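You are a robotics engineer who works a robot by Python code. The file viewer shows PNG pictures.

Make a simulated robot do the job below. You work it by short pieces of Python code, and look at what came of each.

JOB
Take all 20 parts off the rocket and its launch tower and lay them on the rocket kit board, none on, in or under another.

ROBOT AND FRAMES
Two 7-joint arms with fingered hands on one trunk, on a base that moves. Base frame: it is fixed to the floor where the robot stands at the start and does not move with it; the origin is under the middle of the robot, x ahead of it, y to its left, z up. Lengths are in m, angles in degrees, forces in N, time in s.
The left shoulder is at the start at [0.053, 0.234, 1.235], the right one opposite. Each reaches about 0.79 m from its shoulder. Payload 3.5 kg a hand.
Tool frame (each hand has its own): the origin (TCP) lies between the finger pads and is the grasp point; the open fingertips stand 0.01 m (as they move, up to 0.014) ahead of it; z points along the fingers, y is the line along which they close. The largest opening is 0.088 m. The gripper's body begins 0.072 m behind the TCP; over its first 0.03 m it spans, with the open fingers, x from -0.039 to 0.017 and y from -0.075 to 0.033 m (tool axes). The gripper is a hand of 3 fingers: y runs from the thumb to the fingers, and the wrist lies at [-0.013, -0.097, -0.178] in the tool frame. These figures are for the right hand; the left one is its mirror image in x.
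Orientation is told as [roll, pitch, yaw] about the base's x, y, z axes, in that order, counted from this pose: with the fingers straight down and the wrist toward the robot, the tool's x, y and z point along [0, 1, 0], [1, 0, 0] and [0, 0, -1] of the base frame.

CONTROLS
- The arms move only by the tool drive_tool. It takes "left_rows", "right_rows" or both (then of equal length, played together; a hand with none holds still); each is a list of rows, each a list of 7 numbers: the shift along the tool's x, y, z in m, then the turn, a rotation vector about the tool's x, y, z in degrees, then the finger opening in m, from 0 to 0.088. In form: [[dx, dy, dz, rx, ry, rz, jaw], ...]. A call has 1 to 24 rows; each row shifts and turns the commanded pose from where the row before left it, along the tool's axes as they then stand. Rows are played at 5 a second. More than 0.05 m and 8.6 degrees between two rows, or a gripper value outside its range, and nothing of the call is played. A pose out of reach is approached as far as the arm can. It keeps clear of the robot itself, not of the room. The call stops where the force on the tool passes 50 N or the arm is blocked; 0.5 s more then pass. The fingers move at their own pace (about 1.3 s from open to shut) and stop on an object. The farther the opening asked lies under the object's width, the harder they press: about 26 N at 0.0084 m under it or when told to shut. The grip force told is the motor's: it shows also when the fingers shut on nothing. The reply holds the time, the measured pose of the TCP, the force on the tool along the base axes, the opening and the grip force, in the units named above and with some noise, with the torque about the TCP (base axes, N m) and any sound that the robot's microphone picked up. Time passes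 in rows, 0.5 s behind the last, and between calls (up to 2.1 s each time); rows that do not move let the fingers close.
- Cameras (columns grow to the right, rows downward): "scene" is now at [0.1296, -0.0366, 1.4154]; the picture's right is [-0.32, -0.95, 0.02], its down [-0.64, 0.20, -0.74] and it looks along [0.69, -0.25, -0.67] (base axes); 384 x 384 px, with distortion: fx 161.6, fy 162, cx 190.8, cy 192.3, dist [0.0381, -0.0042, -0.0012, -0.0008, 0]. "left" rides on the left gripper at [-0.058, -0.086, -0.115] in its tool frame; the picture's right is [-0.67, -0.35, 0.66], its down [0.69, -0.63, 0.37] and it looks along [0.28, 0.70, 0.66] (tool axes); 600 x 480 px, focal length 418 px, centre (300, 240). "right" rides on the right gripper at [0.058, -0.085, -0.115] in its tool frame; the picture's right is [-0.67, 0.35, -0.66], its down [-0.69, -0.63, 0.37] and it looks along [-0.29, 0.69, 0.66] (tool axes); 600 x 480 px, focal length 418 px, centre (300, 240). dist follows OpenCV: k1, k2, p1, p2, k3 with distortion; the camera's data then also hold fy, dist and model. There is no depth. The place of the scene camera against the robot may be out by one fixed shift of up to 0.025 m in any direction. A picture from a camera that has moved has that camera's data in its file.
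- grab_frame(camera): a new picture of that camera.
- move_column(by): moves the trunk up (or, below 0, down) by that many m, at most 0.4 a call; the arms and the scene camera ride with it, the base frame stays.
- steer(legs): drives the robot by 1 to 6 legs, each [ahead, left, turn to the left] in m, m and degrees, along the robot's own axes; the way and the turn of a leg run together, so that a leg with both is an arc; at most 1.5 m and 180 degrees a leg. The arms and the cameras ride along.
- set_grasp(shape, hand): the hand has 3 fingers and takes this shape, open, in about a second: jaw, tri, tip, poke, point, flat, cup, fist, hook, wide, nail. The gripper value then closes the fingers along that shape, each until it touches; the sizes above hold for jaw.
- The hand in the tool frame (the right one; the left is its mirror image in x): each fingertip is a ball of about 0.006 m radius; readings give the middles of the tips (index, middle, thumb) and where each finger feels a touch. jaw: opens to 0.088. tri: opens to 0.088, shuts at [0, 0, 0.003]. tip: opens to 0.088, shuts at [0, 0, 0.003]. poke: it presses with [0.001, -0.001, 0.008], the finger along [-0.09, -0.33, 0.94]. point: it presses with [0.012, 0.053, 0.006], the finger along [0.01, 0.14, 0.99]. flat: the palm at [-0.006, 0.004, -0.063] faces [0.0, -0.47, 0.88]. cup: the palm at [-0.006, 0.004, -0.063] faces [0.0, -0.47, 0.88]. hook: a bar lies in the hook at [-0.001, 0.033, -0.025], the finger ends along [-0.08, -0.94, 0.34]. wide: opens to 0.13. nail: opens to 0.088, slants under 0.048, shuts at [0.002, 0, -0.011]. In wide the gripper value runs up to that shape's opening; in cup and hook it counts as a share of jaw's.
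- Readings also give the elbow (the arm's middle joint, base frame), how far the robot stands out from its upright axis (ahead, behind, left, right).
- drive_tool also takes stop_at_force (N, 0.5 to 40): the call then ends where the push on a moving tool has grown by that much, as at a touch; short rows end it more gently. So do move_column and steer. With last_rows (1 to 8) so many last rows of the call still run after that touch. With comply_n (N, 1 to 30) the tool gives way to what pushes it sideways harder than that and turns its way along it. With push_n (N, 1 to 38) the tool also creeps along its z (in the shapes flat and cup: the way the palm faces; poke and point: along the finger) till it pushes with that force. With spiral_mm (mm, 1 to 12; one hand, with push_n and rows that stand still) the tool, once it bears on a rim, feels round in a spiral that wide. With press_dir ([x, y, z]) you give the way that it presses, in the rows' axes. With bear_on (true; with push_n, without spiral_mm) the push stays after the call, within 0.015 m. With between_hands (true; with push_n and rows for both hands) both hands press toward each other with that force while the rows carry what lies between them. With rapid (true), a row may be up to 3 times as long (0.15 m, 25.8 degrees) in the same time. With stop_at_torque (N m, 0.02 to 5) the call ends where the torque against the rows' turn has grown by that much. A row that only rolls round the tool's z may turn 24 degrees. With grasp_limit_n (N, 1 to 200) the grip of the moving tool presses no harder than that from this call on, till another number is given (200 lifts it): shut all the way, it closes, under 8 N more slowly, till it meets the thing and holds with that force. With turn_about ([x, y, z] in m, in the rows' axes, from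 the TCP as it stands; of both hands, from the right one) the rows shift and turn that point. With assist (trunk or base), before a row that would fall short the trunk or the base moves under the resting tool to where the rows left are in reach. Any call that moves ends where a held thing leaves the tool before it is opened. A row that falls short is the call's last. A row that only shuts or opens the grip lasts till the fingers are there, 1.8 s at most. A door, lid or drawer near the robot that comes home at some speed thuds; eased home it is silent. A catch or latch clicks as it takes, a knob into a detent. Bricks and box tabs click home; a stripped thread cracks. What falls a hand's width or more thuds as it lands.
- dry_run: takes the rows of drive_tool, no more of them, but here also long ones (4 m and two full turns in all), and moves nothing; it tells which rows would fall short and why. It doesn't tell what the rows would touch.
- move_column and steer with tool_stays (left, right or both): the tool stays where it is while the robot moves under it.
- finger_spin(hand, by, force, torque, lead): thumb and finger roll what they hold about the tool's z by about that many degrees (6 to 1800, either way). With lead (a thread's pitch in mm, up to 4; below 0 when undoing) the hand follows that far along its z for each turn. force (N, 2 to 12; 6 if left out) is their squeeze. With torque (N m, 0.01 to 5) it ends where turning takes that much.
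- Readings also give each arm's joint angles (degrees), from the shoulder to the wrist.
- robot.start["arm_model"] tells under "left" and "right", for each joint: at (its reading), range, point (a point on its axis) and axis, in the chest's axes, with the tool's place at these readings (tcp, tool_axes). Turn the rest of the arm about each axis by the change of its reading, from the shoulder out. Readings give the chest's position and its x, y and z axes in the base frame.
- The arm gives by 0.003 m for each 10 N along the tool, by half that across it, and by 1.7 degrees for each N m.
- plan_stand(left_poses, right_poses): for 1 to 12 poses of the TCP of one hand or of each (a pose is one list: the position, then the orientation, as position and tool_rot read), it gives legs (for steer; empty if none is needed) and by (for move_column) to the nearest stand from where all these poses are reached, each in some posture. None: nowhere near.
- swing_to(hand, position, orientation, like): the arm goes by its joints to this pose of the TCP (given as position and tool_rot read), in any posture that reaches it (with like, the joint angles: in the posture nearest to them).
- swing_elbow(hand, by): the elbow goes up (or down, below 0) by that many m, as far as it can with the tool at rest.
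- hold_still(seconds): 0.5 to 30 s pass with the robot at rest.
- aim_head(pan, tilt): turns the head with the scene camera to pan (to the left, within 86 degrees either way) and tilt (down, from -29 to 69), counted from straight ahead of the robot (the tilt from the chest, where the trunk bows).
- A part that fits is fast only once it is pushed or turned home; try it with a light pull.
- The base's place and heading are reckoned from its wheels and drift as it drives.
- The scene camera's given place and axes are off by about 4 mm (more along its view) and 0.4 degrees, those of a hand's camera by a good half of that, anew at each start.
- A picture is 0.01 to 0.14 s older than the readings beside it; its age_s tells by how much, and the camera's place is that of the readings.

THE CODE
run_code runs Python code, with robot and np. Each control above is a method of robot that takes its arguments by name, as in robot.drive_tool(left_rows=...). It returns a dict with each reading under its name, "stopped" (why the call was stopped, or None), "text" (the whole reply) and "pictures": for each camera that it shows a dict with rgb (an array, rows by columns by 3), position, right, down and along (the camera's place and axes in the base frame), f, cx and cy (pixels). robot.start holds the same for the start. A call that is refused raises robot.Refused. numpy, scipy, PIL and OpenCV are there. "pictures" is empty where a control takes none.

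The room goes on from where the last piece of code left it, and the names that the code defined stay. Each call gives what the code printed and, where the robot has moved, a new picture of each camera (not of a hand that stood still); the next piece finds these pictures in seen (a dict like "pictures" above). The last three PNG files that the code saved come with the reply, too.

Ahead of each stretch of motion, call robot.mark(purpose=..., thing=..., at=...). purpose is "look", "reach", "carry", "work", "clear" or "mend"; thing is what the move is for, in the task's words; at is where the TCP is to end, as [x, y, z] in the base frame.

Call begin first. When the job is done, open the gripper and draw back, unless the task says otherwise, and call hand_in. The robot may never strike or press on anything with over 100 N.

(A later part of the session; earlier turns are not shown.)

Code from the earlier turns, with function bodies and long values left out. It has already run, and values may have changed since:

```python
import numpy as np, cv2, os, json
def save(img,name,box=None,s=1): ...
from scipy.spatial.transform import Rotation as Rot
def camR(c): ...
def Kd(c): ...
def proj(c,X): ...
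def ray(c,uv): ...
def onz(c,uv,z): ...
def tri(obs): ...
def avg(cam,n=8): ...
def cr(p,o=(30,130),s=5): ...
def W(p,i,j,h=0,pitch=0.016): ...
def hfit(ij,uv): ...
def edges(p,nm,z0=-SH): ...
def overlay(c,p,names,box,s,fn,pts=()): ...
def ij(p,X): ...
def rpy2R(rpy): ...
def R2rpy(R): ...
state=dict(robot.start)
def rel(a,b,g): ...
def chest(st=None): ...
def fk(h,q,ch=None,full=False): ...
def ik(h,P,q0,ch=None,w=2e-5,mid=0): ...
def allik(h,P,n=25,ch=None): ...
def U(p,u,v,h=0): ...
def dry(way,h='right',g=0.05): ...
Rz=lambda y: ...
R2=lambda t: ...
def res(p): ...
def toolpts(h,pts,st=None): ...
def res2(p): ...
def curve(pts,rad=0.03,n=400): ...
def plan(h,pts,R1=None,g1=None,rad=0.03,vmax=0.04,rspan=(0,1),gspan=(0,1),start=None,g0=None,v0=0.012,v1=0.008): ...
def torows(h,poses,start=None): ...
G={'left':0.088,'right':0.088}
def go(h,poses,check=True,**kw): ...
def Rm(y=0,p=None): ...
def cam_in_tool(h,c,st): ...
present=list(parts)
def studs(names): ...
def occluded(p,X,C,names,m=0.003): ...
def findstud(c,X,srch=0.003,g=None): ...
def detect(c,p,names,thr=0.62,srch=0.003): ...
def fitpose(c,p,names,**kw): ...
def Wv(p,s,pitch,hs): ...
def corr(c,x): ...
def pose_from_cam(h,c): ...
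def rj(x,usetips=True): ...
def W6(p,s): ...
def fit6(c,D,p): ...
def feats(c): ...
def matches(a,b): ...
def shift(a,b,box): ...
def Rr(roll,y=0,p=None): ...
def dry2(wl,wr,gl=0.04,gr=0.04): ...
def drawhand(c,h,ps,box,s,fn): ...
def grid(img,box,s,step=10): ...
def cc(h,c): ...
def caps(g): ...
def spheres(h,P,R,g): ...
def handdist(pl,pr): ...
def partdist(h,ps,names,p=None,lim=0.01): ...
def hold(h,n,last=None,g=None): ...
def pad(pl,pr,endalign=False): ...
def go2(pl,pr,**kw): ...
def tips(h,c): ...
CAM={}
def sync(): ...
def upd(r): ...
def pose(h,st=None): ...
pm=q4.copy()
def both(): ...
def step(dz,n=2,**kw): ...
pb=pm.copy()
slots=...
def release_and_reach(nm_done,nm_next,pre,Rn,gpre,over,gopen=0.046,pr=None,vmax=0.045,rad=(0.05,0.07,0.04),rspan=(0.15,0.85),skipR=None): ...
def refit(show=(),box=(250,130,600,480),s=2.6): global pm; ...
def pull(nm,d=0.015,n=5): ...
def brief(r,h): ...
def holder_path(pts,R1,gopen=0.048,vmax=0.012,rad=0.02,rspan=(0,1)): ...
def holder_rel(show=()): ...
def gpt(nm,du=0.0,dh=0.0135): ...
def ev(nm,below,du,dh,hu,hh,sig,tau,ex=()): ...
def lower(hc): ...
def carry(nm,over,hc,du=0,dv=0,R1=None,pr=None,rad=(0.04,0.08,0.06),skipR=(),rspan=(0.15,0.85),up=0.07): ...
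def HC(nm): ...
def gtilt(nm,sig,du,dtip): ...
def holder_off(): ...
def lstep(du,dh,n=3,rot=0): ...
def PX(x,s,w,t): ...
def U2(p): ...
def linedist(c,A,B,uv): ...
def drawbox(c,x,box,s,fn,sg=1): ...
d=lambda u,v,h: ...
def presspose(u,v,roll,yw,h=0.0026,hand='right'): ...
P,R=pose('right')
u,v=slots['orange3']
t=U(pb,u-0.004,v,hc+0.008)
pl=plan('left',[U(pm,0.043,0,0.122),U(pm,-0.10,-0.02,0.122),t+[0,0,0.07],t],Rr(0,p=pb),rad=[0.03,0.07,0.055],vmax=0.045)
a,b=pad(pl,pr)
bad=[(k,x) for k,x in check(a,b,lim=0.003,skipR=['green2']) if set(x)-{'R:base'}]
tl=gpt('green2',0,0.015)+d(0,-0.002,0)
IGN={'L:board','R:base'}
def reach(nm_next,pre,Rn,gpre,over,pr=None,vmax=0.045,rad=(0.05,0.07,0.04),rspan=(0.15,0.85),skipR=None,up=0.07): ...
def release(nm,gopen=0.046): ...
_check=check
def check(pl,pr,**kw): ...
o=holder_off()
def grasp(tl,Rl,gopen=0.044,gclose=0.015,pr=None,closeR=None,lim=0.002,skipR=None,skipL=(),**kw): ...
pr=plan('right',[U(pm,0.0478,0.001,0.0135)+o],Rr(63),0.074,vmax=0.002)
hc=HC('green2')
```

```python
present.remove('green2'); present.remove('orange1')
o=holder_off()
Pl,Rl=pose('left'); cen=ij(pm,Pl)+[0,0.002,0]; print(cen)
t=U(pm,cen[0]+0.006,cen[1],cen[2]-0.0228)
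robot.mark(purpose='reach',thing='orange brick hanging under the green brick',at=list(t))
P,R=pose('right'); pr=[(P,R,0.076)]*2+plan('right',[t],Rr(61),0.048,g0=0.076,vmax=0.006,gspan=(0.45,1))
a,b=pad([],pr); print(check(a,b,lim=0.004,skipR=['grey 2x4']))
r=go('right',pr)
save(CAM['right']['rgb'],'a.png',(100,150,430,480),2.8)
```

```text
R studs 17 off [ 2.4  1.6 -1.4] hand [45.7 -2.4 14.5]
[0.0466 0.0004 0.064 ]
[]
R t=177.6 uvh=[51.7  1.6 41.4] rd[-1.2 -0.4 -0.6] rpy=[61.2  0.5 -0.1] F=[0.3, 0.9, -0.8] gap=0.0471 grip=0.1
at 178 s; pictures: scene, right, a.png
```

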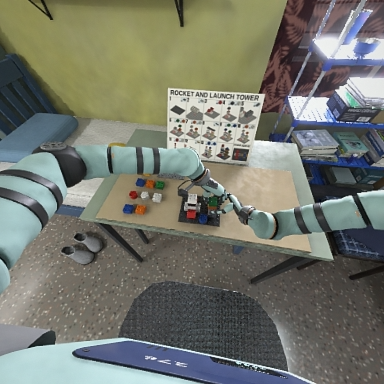

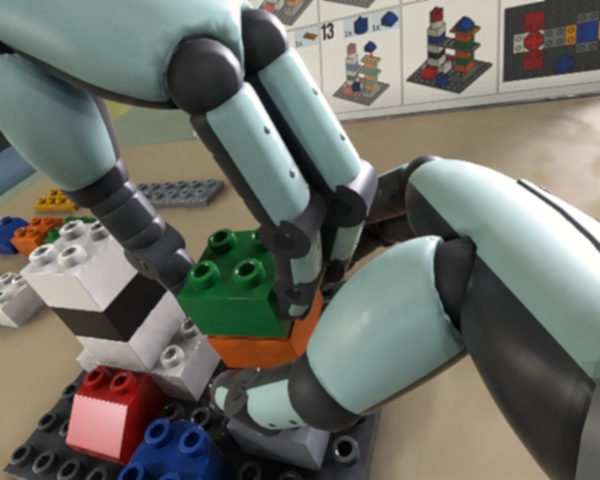

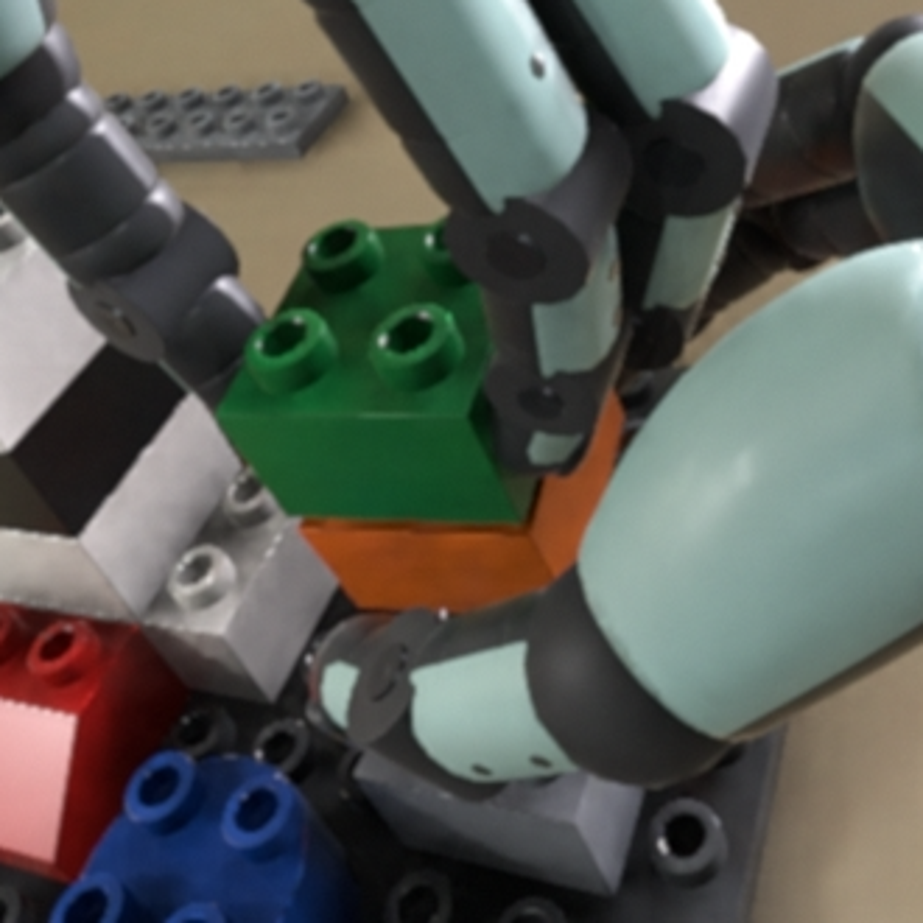

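```python
r=upd(robot.drive_tool(right_rows=[[0]*6+[0.018]])); G['right']=0.018; brief(r,'right')
r=pull('green brick',0.013,5)
```

```text
R t=179.1 uvh=[51.8  1.7 41.3] rd[-1.3 -0.5 -0.8] rpy=[61.2  0.4 -0.1] F=[0.06, -0.07, -0.05] gap=0.0244 grip=24.1 touch=[[4.0, 16.0, 3.0], [-10.0, 17.0, 3.0], [0.0, -16.0, 2.0]]
L t=180.6 uvh=[47.9 -2.7 76.3] rd[ 0.4 -1.7 -0.1] rpy=[  0.2  -0.2 -90.1] F=[-0.3, 0.1, 0.4] gap=0.022 grip=20.5 touch=[[-4.0, 15.0, 4.0], [8.0, 14.0, 3.0], [1.0, -17.0, 2.0]]
R t=180.6 uvh=[51.5  1.7 41.7] rd[-1.3 -0.5 -0.8] rpy=[61.1  0.5 -0.1] F=[0.8, -0.7, -0.4] gap=0.0246 grip=20.9 touch=[[5.0, 16.0, 3.0], [-10.0, 17.0, 3.0], [2.0, -16.0, 2.0]]
at 181 s; pictures: scene, right, left, b.png
```

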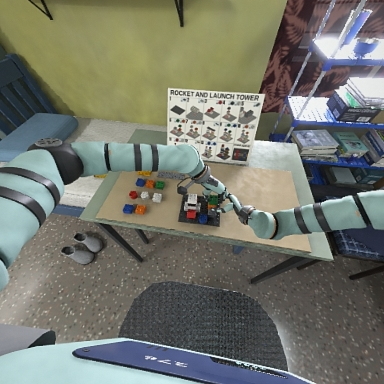

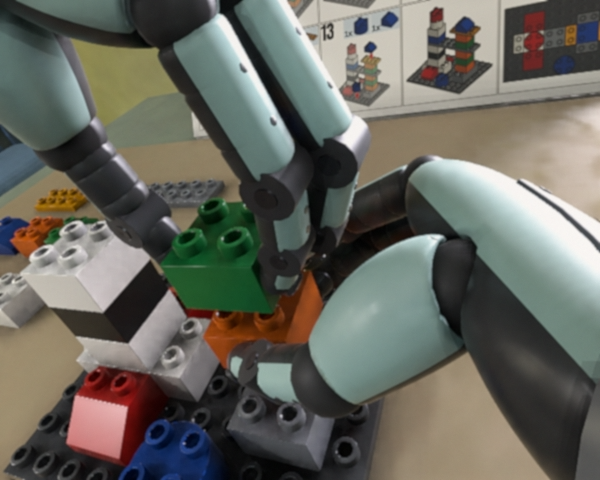

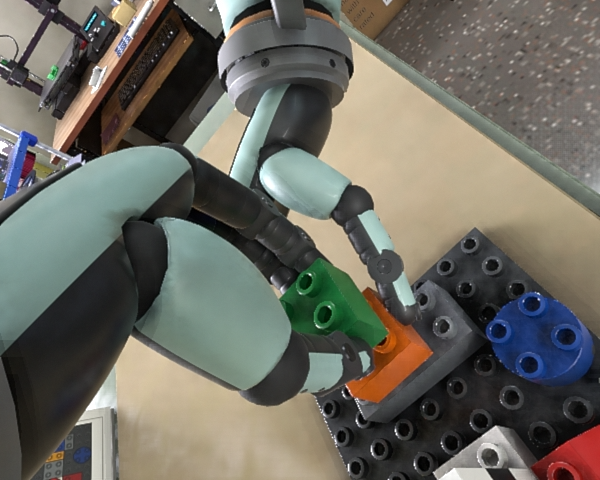

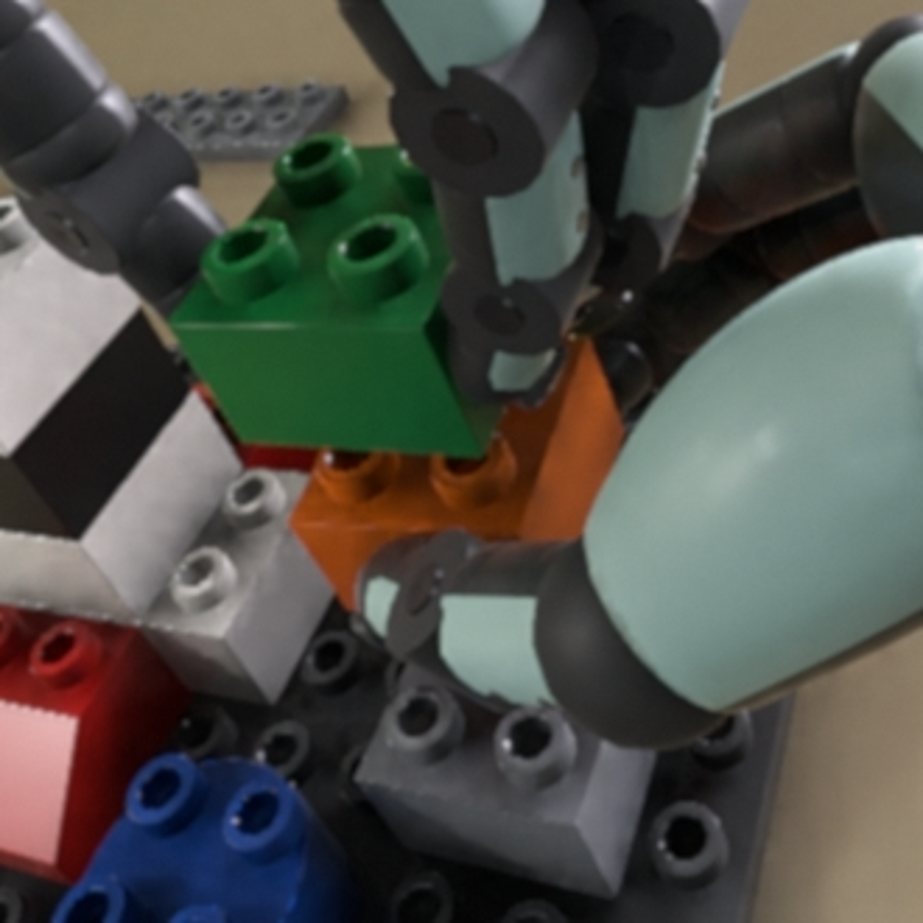

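```python
slots['green2']=(0.035,0.125); slots['orange1']=(0.15,0.125)
Pl,Rl=pose('left'); Pr,Rr_=pose('right')
tl=U(pb,0.035,0.123,hc+0.007); tr=U(pb,0.156,0.125,0.0055+0.007)
robot.mark(purpose='carry',thing='green brick (left hand) and orange brick (right hand)',at=list(tl-[0,0,0.007]))
pl=plan('left',[Pl+[0,0,0.03],tl+[0,0,0.085],tl],Rr(0,-90,pb),rad=[0.025,0.06],vmax=0.03)
pr=plan('right',[Pr+d(0.06,0,0.006),tr+[0,0,0.04],tr],Rr(61,0,pb),rad=[0.04,0.035],vmax=0.03)
a,b=pad(pl,pr); bad=check(a,b,lim=0.005); print(len(pl),len(pr),bad); assert not bad
r=go2(pl,pr)
r=lower(hc)
def lowerR(hc):
    for k in range(3):
        v=pose('right')[1].T@np.array([0,0,-0.003]); rem=ij(pb,pose('right')[0])[2]-hc
        r=upd(robot.drive_tool(right_rows=[list(v)+[0,0,0,G['right']]]*int(np.ceil((rem+0.006)/0.003)),stop_at_force=3.0)); brief(r,'right')
        if ij(pb,pose('right')[0])[2]-hc<0.004: return r
    raise RuntimeError('no touch')
r=lowerR(0.0055)
```

```text
10 10 []
Traceback (most recent call last):
  File "code86", line 9, in <module>
    r=go2(pl,pr)
  File "code28", line 19, in go2
    t=robot.dry_run(left_rows=L,right_rows=Rw)['text']; assert t.startswith('every'),t
                                                               ~~~~~~~~~~~~^^^^^^^^^
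AssertionError: left hand would fall short: row 8, 9, 10 (row 8: the arm is stretched; short by 0.022 m and 0.0 degrees; the last pose is in reach with the trunk moved by -0.1 m; with assist the robot looks for a place from which the rows are in reach)
left fingertips at the last pose, as now bent (base frame): [[0.685, -0.473, 0.824], [0.698, -0.477, 0.825], [0.7, -0.438, 0.826]]
right fingertips at the last pose, as now bent (base frame): [[0.684, -0.572, 0.833], [0.683, -0.58, 0.82], [0.646, -0.565, 0.83]]
at 181 s; pictures: scene
```

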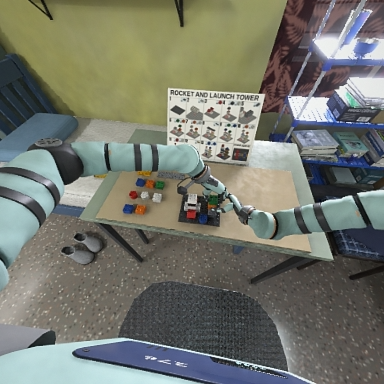

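```python
tl=U(pb,0.033,0.125,hc+0.007)
pl=plan('left',[Pl+[0,0,0.035],tl+[0,0,0.09],tl],Rr(0,0,pb),rad=[0.025,0.06],vmax=0.03,rspan=(0.1,0.88))
a,b=pad(pl,pr); bad=check(a,b,lim=0.005); print(len(pl),len(pr),bad); assert not bad
r=go2(pl,pr)
r=lower(hc)
def lowerR(hc):
    for k in range(3):
        v=pose('right')[1].T@np.array([0,0,-0.003]); rem=ij(pb,pose('right')[0])[2]-hc
        r=upd(robot.drive_tool(right_rows=[list(v)+[0,0,0,G['right']]]*int(np.ceil((rem+0.006)/0.003)),stop_at_force=3.0)); brief(r,'right')
        if ij(pb,pose('right')[0])[2]-hc<0.004: return r
    raise RuntimeError('no touch')
r=lowerR(0.0055)
```

```text
16 10 []
L t=184.3 uvh=[ 33.9 134.1   7.1] rd[ 0.8 -0.5 -0.5] rpy=[ 0.   0.2 -0.4] F=[-0.3, -0.3, 1.1] gap=0.0221 grip=21.7 touch=[[-6.0, 15.0, 3.0], [9.0, 14.0, 3.0], [-2.0, -17.0, 2.0]]
R t=184.3 uvh=[157.2 133.5  10. ] rd[-1.  -0.3  0.6] rpy=[61.1  0.6 -0.1] F=[-0.6, -0.7, 0.3] gap=0.0246 grip=20.6 touch=[[4.0, 16.0, 3.0], [-10.0, 17.0, 2.0], [-1.0, -15.0, 2.0]]
L t=185.5 uvh=[ 33.4 134.6   3.5] rd[ 1.   0.4 -0.7] rpy=[-0.1  0.2 -0.3] F=[0.2, 0.4, 1.5] gap=0.0224 grip=21.4 touch=[[-6.0, 15.0, 4.0], [9.0, 15.0, 3.0], [-0.0, -17.0, 2.0]] stopped in row 4 (left hand): the force on the tool changed by as much
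R t=186.8 uvh=[157.3 133.6   4.8] rd[-1.2 -0.5  0.5] rpy=[61.1  0.4 -0.2] F=[0.3, -0.2, 0.9] gap=0.0248 grip=19.7 touch=[[5.0, 16.0, 3.0], [-10.0, 18.0, 3.0], [1.0, -16.0, 2.0]] stopped in row 4 (right hand): the force on the tool changed by as muc
at 187 s; pictures: scene, right, left
```

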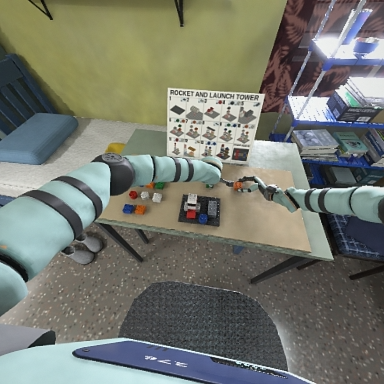

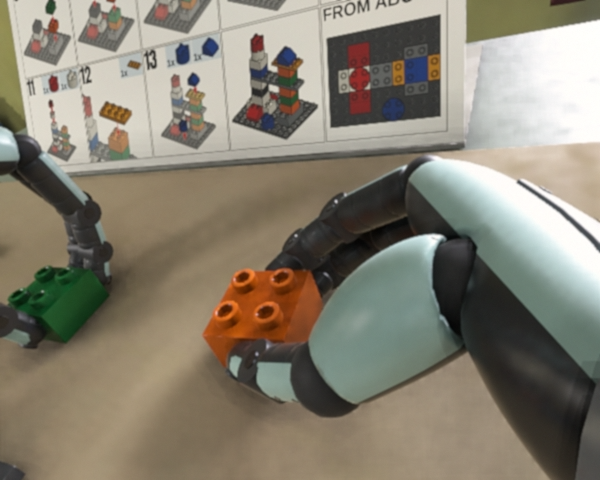

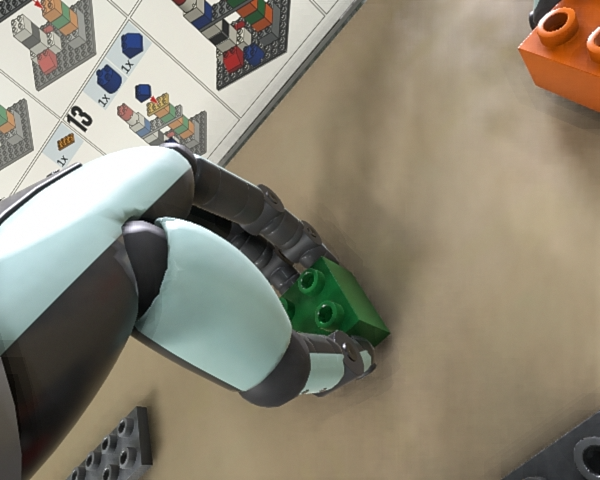

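```python
robot.mark(purpose='clear',thing='green brick and orange brick',at=list(pose('left')[0]))
upd(robot.drive_tool(left_rows=[[0]*6+[0.046]],right_rows=[[0]*6+[0.048]])); G['left']=0.046; G['right']=0.048
Pr,_=pose('right'); tl=gpt('white3',-0.004,0.0155)
pr=plan('right',[Pr+d(0.005,0,0.058),U(pm,0.085,0.005,0.07),U(pm,0.012,0.001,0.05)],Rr(68),0.054,rad=[0.03,0.04],vmax=0.03)
r=reach('white brick on the rocket',tl+[0,0,0.033],Rr(0),0.05,[tl+[0,0,0.062]],pr=pr,rad=(0.06,0.03),skipR=(),up=0.12,vmax=0.035)
c=refit(['white3','black','white1']); o=holder_off(); both()
```

```text
11 []
L t=191.4 uvh=[-37.6   1.4 102.4] rd[ 1.1 -1.3 -0.3] rpy=[-0.1  0.2 -0.3] F=[0.1, -1.0, -0.6] gap=0.0486 grip=0.0
R t=191.4 uvh=[12.1  1.3 52.4] rd[-2.3 -0.6 -2.2] rpy=[68.2  0.1  0. ] F=[0.0, 0.2, -0.2] gap=0.0543 grip=0.0
fit 26 0.22 [0.95 2.25 0.43] -14.52 drift [ 2.2 -8.   1.7]
R studs 11 off [2.5 0.  0.4] hand [ 8.7 -1.2 51.6]
left cam [-38.6  -0.1 102. ] read [-37.5  -1.4 101.6]
right cam [11.1 -1.2 52. ] read [ 8.8 -1.7 49.7]
at 191 s; pictures: scene, right, left, a.png
```

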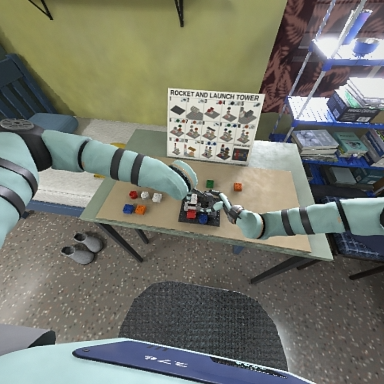

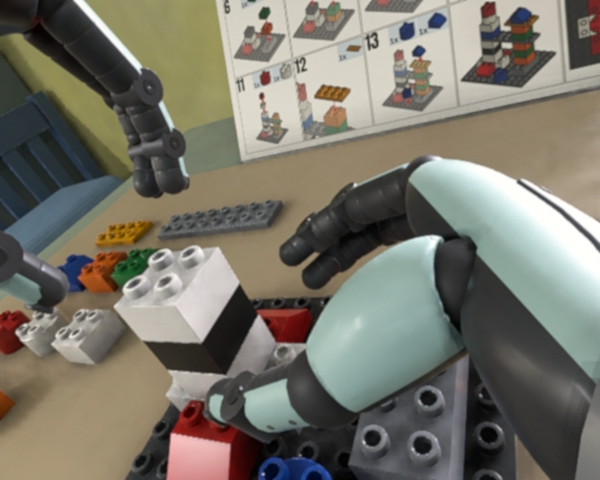

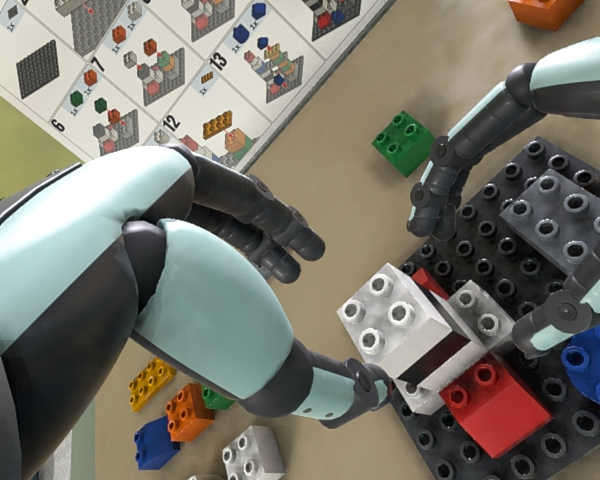

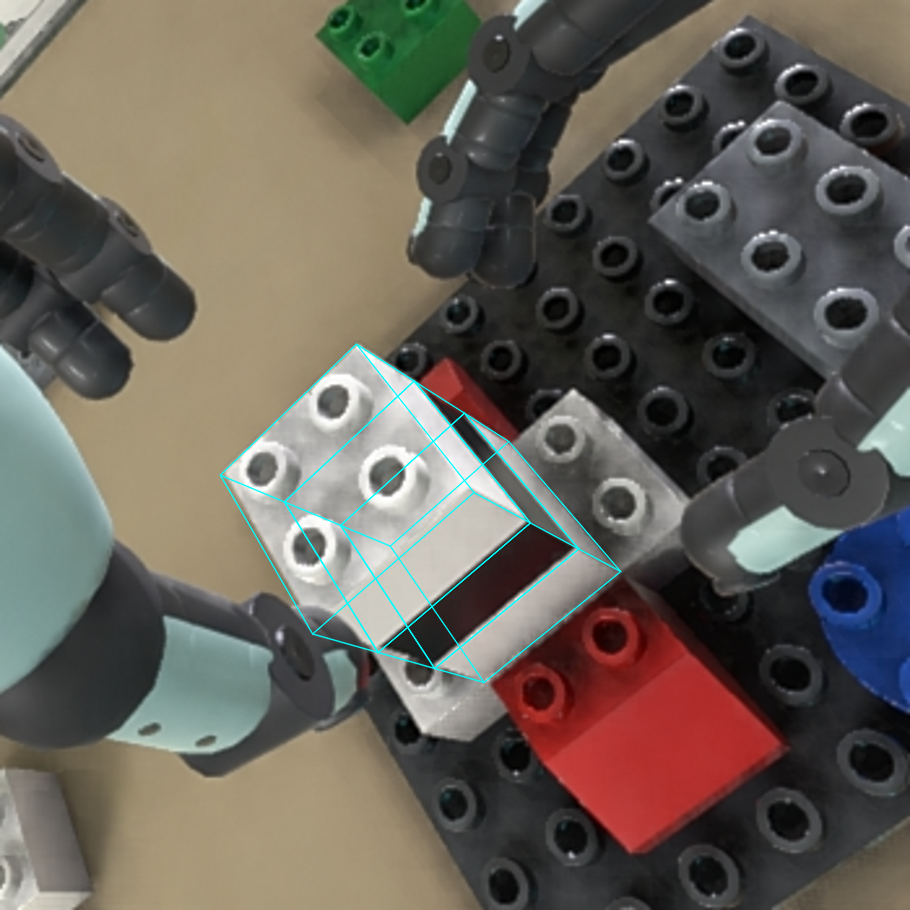

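```python
pr=plan('right',[U(pm,-0.0235,0.001,0.0452)+o],Rr(68),0.046,vmax=0.012)
r=grasp(gpt('white3',-0.004,0.016),Rr(0),pr=pr,closeR=0.015)
hc=HC('white3')
r=pull('white brick')
```

```text
[]
L t=192.6 uvh=[-34.9  -1.6  69.9] rd[ 0.6  0.9 -1.4] rpy=[ 0.1 -0.1  0.4] F=[-0.9, -0.1, -0.9] gap=0.0444 grip=0.0
R t=192.6 uvh=[-22.5   1.9  44.4] rd[-1.4 -1.1 -0.4] rpy=[67.7  0.   0. ] F=[0.7, 0.7, -0.8] gap=0.0454 grip=0.0
L t=193.9 uvh=[-34.5  -1.3  69.8] rd[ 0.6  1.  -1.3] rpy=[ 0.1 -0.2  0.3] F=[1.44, -0.76, -0.01] gap=0.025 grip=25.7 touch=[[-3.0, 16.0, 3.0], [9.0, 16.0, 4.0], [0.0, -15.0, 2.0]]
R t=193.9 uvh=[-22.4   0.8  43.7] rd[-1.1 -0.9  0.3] rpy=[67.6  0.   0. ] F=[-1.34, 0.77, 0.65] gap=0.0236 grip=26.1 touch=[[4.0, 14.0, 3.0], [-10.0, 15.0, 3.0], [-0.0, -16.0, 2.0]]
L t=195.3 uvh=[-35.9  -0.8  86.5] rd[ 0.8 -0.8 -1.7] rpy=[ 0.  -0.   0.4] F=[-0.8, -0.2, -0.4] gap=0.0242 grip=25.9 touch=[[-4.0, 17.0, 3.0], [9.0, 16.0, 3.0], [0.0, -15.0, 2.0]] heard: pop
R t=195.3 uvh=[-22.4   1.1  44.5] rd[-0.9 -0.7 -0.7] rpy=[67.7  0.1 -0. ] F=[0.1, 0.1, 0.3] gap=0.023 grip=24.6 touch=[[5.0, 15.0, 3.0], [-9.0, 15.0, 2.0], [-0.0, -18.0, 2.0]] heard: pop
at 195 s; pictures: scene, right, left, b.png
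```

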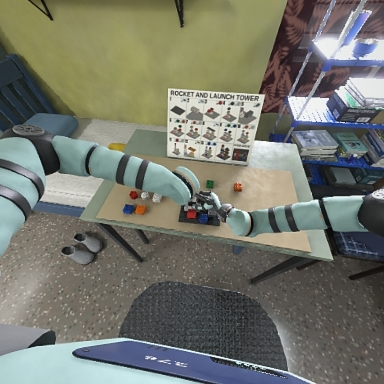

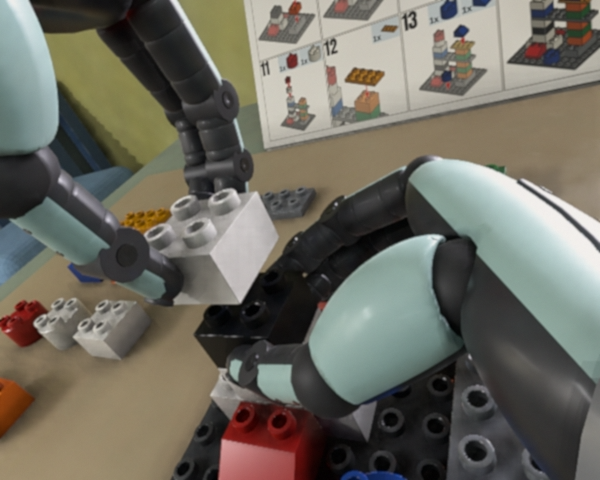

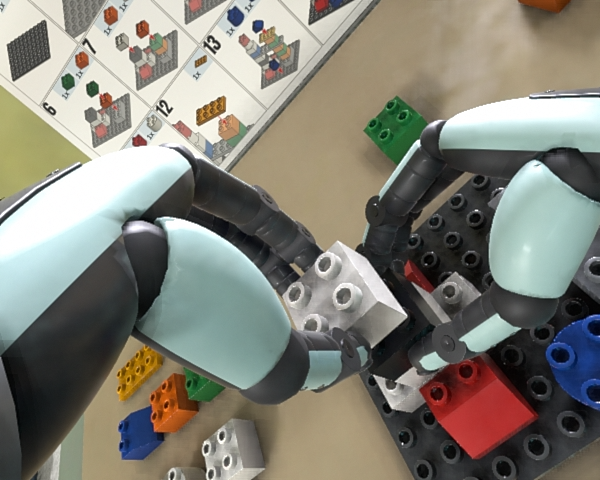

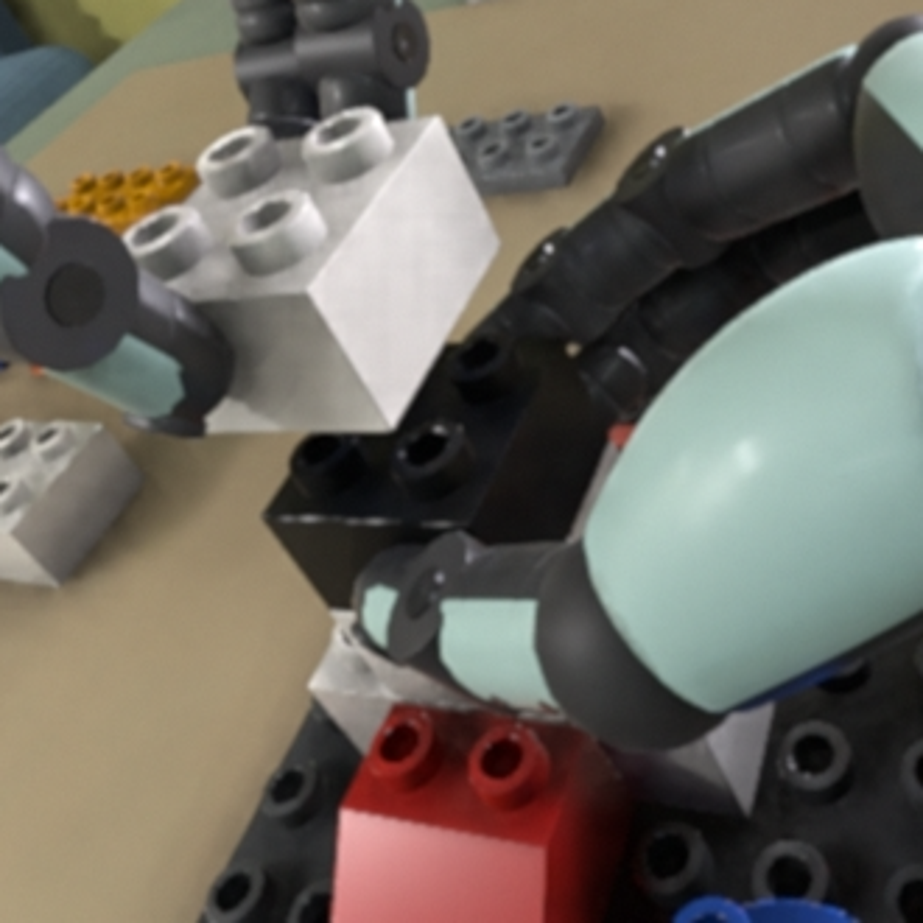

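```python
rest=[x for x in present if x!='white3']
def straddle(u,v,tau,g,h):
    R=Rr(90-tau); y=g/2+0.006; m=np.array([-0.009,y,0.003]); th=np.array([0,-y,0.0015])
    dz=(R@(m-th))[2]; al=np.arcsin(-dz/(2*y)); R=Rot.from_rotvec(d(1,0,0)*al).as_matrix()@R
    return U(pm,u,v,h)-R@(m+th)/2,R
Ps,Rs=straddle(0.049,0,30,0.084,0.0026); print(ij(pm,Ps),R2rpy(Rs),[(ij(pm,Ps+Rs@np.array(x))*1000).round(1) for x in([.005,.047,.002],[-.009,.048,.003],[0,-.048,.0015])])
print(partdist('right',(Ps,Rs,0.084),rest,lim=0.03))
for vt in(-0.014,-0.018,-0.021):
    tl=U(pm,0.048,vt,0.011); print(vt,handdist((tl,Rr(0,-90),0.044),(Ps,Rs,0.084)),partdist('left',(tl,Rr(0,-90),0.044),rest,lim=0.015))
tl=U(pm,0.017,-0.048,0.011); print('round',handdist((tl,Rr(0),0.044),(Ps,Rs,0.084)),partdist('left',(tl,Rr(0),0.044),[x for x in rest if x!='grey 2x4'],lim=0.015))
print(dry([(U(pm,-0.1,0,0.12),Rr(0,-40)),(U(pm,0.048,-0.018,0.06),Rr(0,-90))],'left'))
q,e=ik('right',(Ps,Rs),np.array(state['right_joint angles'])); pts=fk('right',q,full=True)[2]; print('   ',q.round(0),[(ij(pm,x)*1000).round(0).tolist() for x in pts[3:]])
```

```text
[ 0.0487 -0.0004  0.0076] [ 60.      -5.1062 -14.5219] [array([44.5, 46.1, 15.1]), array([50.6, 48.2,  2.6]), array([ 47.4, -48.2,   2.6])]
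{'grey 2x4': ('fing', 4.1), 'blue round': ('thumb', 7.5), 'base': ('thumb', -5.2), 'board': ('thumb', 4.8)}
-0.014 {'Lfing-Rfing': 11.1, 'Lfing-Rpalm': 17.4, 'Lfing-Rthumb': 11.3} {'white 2x4': ('thumb', 9.6), 'white1': ('thumb', 13.9), 'black': ('thumb', 11.2), 'grey 2x4': ('thumb', 4.5), 'blue round': ('thumb', 9.7), 'base': ('fing', 1.2), 'board': ('fing', 11.2)}
-0.018 {'Lfing-Rfing': 14.6, 'Lfing-Rpalm': 19.1, 'Lfing-Rthumb': 7.7} {'white 2x4': ('thumb', 9.9), 'white1': ('thumb', 14.5), 'black': ('thumb', 11.9), 'grey 2x4': ('thumb', 4.5), 'blue round': ('thumb', 5.7), 'base': ('fing', 1.2), 'board': ('fing', 11.2)}
-0.021 {'Lfing-Rfing': 17.2, 'Lfing-Rthumb': 5.0} {'white 2x4': ('thumb', 10.7), 'black': ('thumb', 12.9), 'grey 2x4': ('thumb', 4.5), 'blue round': ('thumb', 2.7), 'base': ('fing', 1.2), 'board': ('fing', 11.2)}
round {'Lcam-Rcam': 18.3} {'white 2x4': ('fing', 1.2), 'white1': ('fing', 14.4), 'black': ('fing', 12.6), 'blue round': ('thumb', 4.5), 'base': ('fing', 1.2), 'board': ('fing', 11.2)}
every row is in reach
    [  67.   39. -113.   92.  -47.  -45. -140.] [[389.0, -154.0, 295.0], [341.0, -122.0, 219.0], [209.0, -104.0, 77.0], [171.0, -69.0, 58.0]]
at 195 s; pictures: scene
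```

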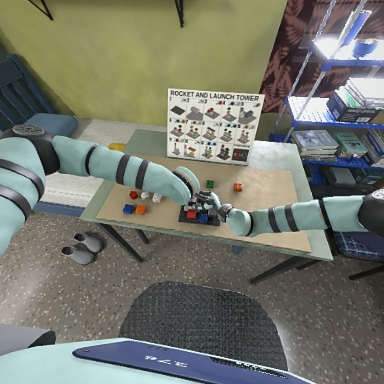

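```python
P,R=pose('right'); pr=[(P,R,0.06)]*3+plan('right',[U(pm,0.049,0,0.046),Ps+[0,0,0.009]],Rs,0.084,g0=0.06,vmax=0.014,rad=0.025,gspan=(0,0.5),rspan=(0.2,0.9))
r=carry('white3',[U(pm,-0.038,0,0.102),U(pm,-0.10,-0.025,0.098)],hc,du=-0.004,pr=pr,skipR=['black','white1'],rad=(0.015,0.05),up=0.06)
release('white brick')
tl=U(pm,0.048,-0.017,0.011)
r=reach('long grey brick',tl+[0,0,0.04],Rr(0,-90),0.05,[U(pm,-0.09,-0.03,0.105),tl+[0,0,0.092]],rad=(0.05,0.05,0.035),rspan=(0.08,0.85))
c=refit(['grey 2x4','blue round']); o=holder_off(); both()
```

```text
9 []
L t=198.7 uvh=[-191.2  -37.6   10.8] rd[ 0.7 -1.3 -0.6] rpy=[ 0.2 -0.3 -1.7] F=[-0.1, 0.2, 0.2] gap=0.0238 grip=26.0 touch=[[-4.0, 16.0, 2.0], [9.0, 16.0, 3.0], [1.0, -15.0, 2.0]]
R t=198.7 uvh=[50.4 -1.1 15.8] rd[-1.9 -0.9 -0.2] rpy=[60.3 -5.1  0. ] F=[-0.4, 0.3, -0.4] gap=0.0809 grip=0.1
L t=199.9 uvh=[-191.3  -37.6    5. ] rd[ 1.1 -0.1 -0.3] rpy=[ 0.2 -0.2 -1.7] F=[0.1, -0.2, 0.1] gap=0.0238 grip=25.9 touch=[[-5.0, 16.0, 3.0], [9.0, 15.0, 3.0], [-0.0, -15.0, 2.0]] stopped in row 4 (left hand): the force on the tool changed by as much
16 []
L t=205.7 uvh=[ 48.7 -15.3  51. ] rd[-0.2 -2.3 -1.1] rpy=[  0.1  -0.1 -90. ] F=[-0.2, 0.1, -0.6] gap=0.0488 grip=0.1
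fit 13 0.15 [ 0.9   1.55 -1.39] -13.79 drift [ 3.1 -6.4  0.3]
R studs 26 off [ 0.8 -2.6  1.5] hand [48.8 -1.4 16.3]
left cam [ 47.6 -17.4  52.4] read [ 47.3 -19.7  51.2]
right cam [49.6 -4.  17.9] read [47.7 -3.2 16.9]
at 206 s; pictures: scene, right, left, a.png
```

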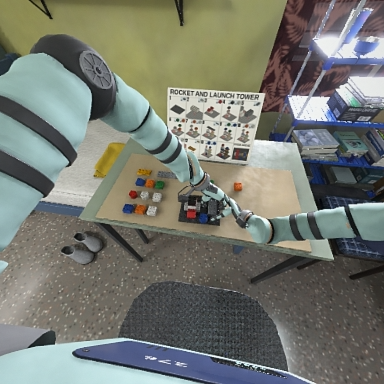

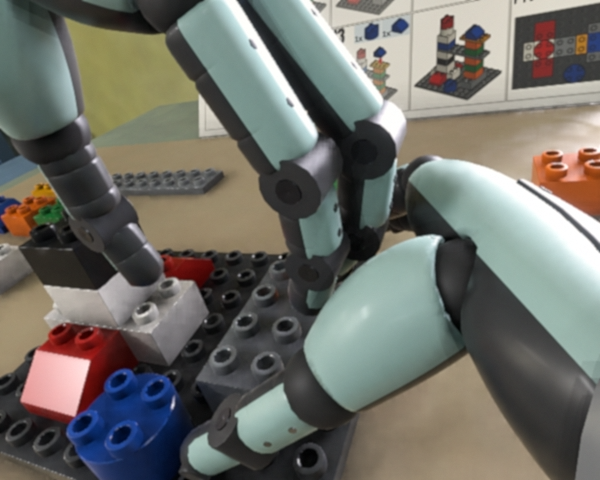

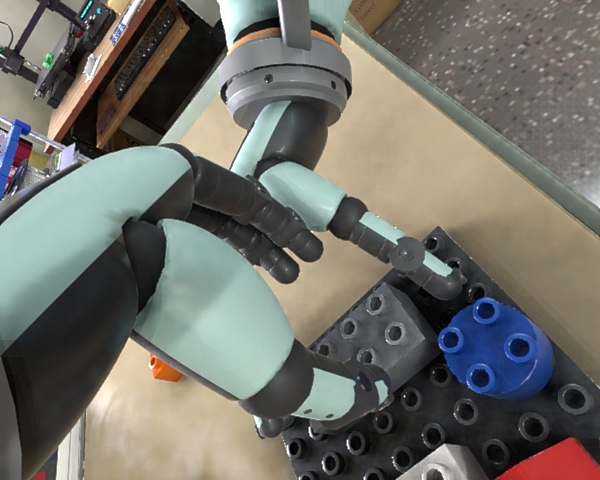

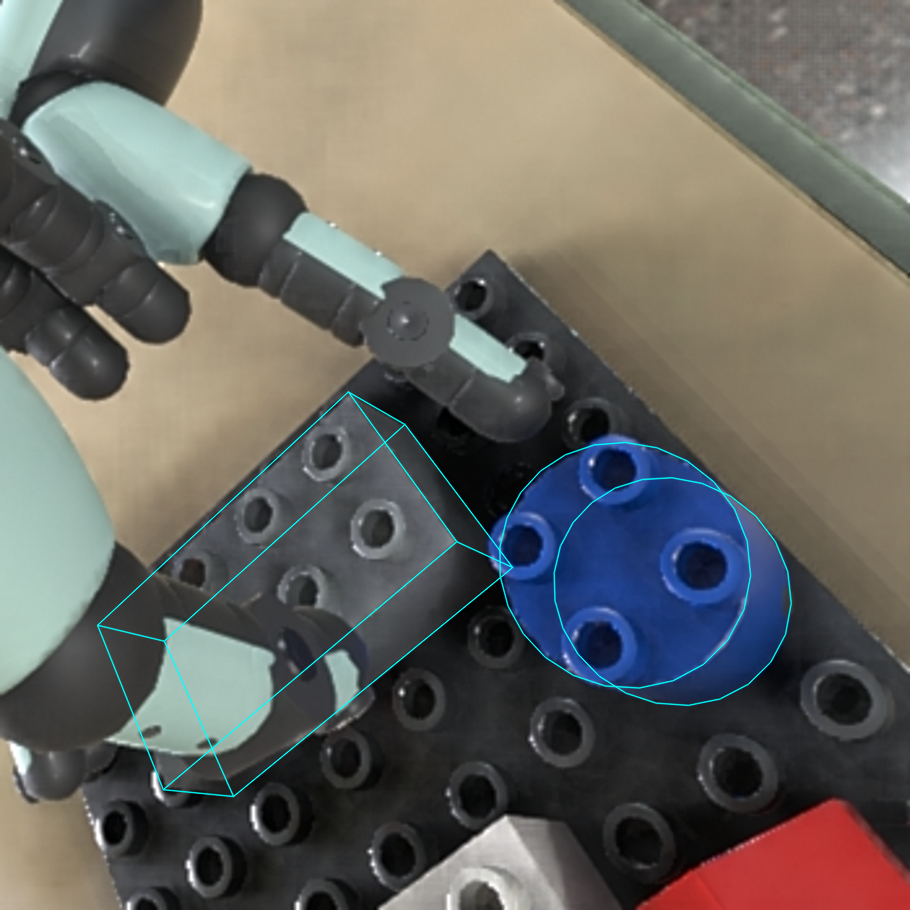

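```python
Ps,Rs=straddle(0.049,0,30,0.084,0.0026)
tl=U(pm,0.048,-0.017,0.0112); Rl=Rr(0,-90)
pl=plan('left',[tl+[0,0,0.018],tl],Rl,0.044,rad=0.015,vmax=0.012,rspan=(0,0.6))
pr=plan('right',[Ps+o+[0,0,0.004]],Rs,0.084,vmax=0.003)
a,b=pad(pl,pr); bad=[(k,x) for k,x in check(a,b,lim=0.002) if set(x)-{'L:base'}]; print(bad); assert not bad
r=go2(pl,pr)
def press(n=18,rows=4):
    P,R=pose('right'); robot.mark(purpose='work',thing='base plate: hold it down',at=list(P-[0,0,0.004]))
    r=upd(robot.drive_tool(right_rows=[[0]*6+[G['right']]]*rows,push_n=n,press_dir=[float(x) for x in R.T@np.array([0,0,-1.])],bear_on=True)); brief(r,'right'); print(r['right_force'],r['right_moment'],r['right_fingertips']); return r
r=press(18)
c=refit(); both()
```

```text
[(0, {'R:grey 2x4': ('fing', 1.6)})]
Traceback (most recent call last):
  File "code92", line 6, in <module>
    a,b=pad(pl,pr); bad=[(k,x) for k,x in check(a,b,lim=0.002) if set(x)-{'L:base'}]; print(bad); assert not bad
                                                                                                         ^^^^^^^
AssertionError
at 206 s; pictures: none, as the robot has not moved
```

```python
r=go2(pl,pr)
def press(n=18,rows=4):
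    P,R=pose('right'); robot.mark(purpose='work',thing='base plate: hold it down',at=list(P-[0,0,0.004]))
    r=upd(robot.drive_tool(right_rows=[[0]*6+[G['right']]]*rows,push_n=n,press_dir=[float(x) for x in R.T@np.array([0,0,-1.])],bear_on=True)); brief(r,'right'); print(r['right_force'],r['right_moment'],r['right_fingertips']); return r
r=press(18)
c=refit(); both()
```

```text
L t=207.7 uvh=[ 47.6 -17.   11.1] rd[-0.4 -3.2 -1.6] rpy=[ -0.1  -0.2 -90.1] F=[1.2, 2.7, -0.7] gap=0.0443 grip=0.0 touch=[[-0.0119, 0.0411, -0.0322], None, None]
R t=207.7 uvh=[49.1 -2.6 13.1] rd[-1.6 -1.  -0.8] rpy=[60.1 -5.2 -0.2] F=[-1.7, -1.8, -0.1] gap=0.0762 grip=0.1 touch=[None, None, [0.008, -0.0261, -0.0521]]
R t=209.1 uvh=[50.1 -2.1  5.2] rd[-2.7 -0.4 -0.6] rpy=[60.2 -5.7 -0.1] F=[-3.39, -2.38, 8.15] gap=0.0747 grip=0.1 touch=[None, [-0.0116, 0.0512, 0.0009], [0.0014, -0.0456, 0.0079]]
[-4.7, -3.7, 12.1] [0.01, -0.1, 0.0] [[0.0055, 0.0474, 0.0028], [-0.0075, 0.0482, 0.0032], [0.004, -0.0451, 0.0015]]
fit 11 0.14 [0.35 0.06 1.16] -13.85 drift [ 3.4 -6.3  1.5]
left cam [ 47.4 -18.2  10.2] read [ 45.9 -20.7   8.9]
right cam [49.8 -2.1  4.1] read [47.1 -2.5  3.5]
at 209 s; pictures: scene, right, left
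```

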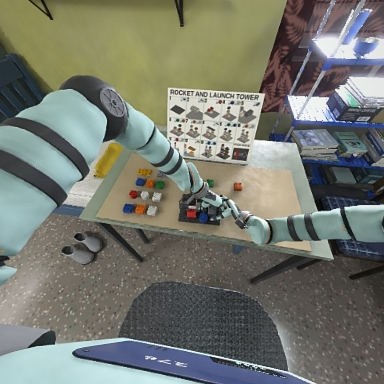

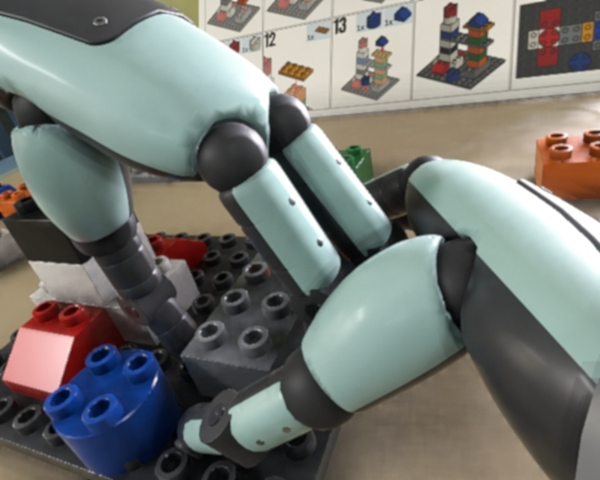

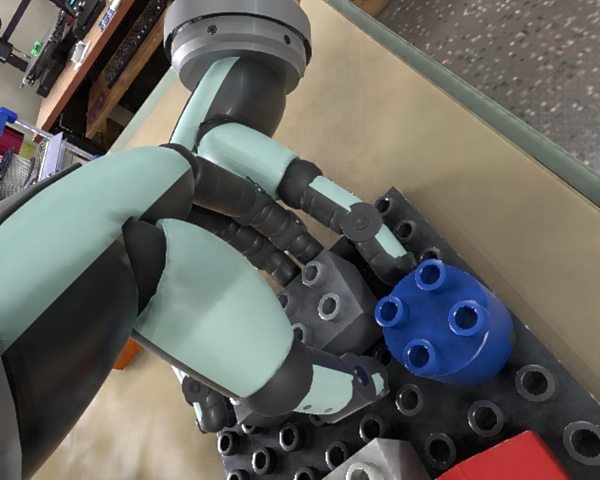

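```python
r=upd(robot.drive_tool(left_rows=[[0]*6+[0.015]])); G['left']=0.015; brief(r,'left'); brief(r,'right')
hc=HC('grey 2x4')
P,R=pose('left'); robot.mark(purpose='work',thing='long grey brick: pull it off',at=list(P+[0,0,0.016]))
r=lstep(0,0.006,3)
```

```text
L t=211.4 uvh=[ 47.8 -18.4  10.8] rd[-1.2 -2.1 -2.4] rpy=[ -0.   -0.2 -90.1] F=[0.27, 0.07, 0.19] gap=0.0237 grip=26.5 touch=[[-6.0, 16.0, 3.0], [8.0, 16.0, 3.0], [-1.0, -15.0, 2.0]]
R t=211.4 uvh=[48.1 -3.   6.4] rd[-2.6 -0.9  0.5] rpy=[60.2 -5.6 -0.1] F=[-4.69, -0.11, 19.75] gap=0.0761 grip=0.0 touch=[None, [-0.0141, 0.0508, 0.0045], [-0.0026, -0.0471, 0.0066]]
L t=212.7 uvh=[ 46.6 -16.7  15.9] rd[-0.4 -1.7 -0.4] rpy=[  0.1  -0.1 -90.1] F=[3.0, -1.4, -5.5] gap=0.0235 grip=26.1 touch=[[-5.0, 16.0, 3.0], [9.0, 16.0, 3.0], [0.0, -16.0, 2.0]] heard: pop
R t=212.7 uvh=[47.  -1.8  6.3] rd[-0.6  0.3  0.2] rpy=[60.2 -5.2 -0.1] F=[-3.0, 1.2, 15.8] gap=0.076 grip=0.0 touch=[None, [-0.0137, 0.0505, 0.0033], [-0.0025, -0.0471, 0.0068]] heard: pop
[0.02, 0.06, 0.04] [0.08, 0.12, -0.02]
at 213 s; pictures: scene, left, b.png
```

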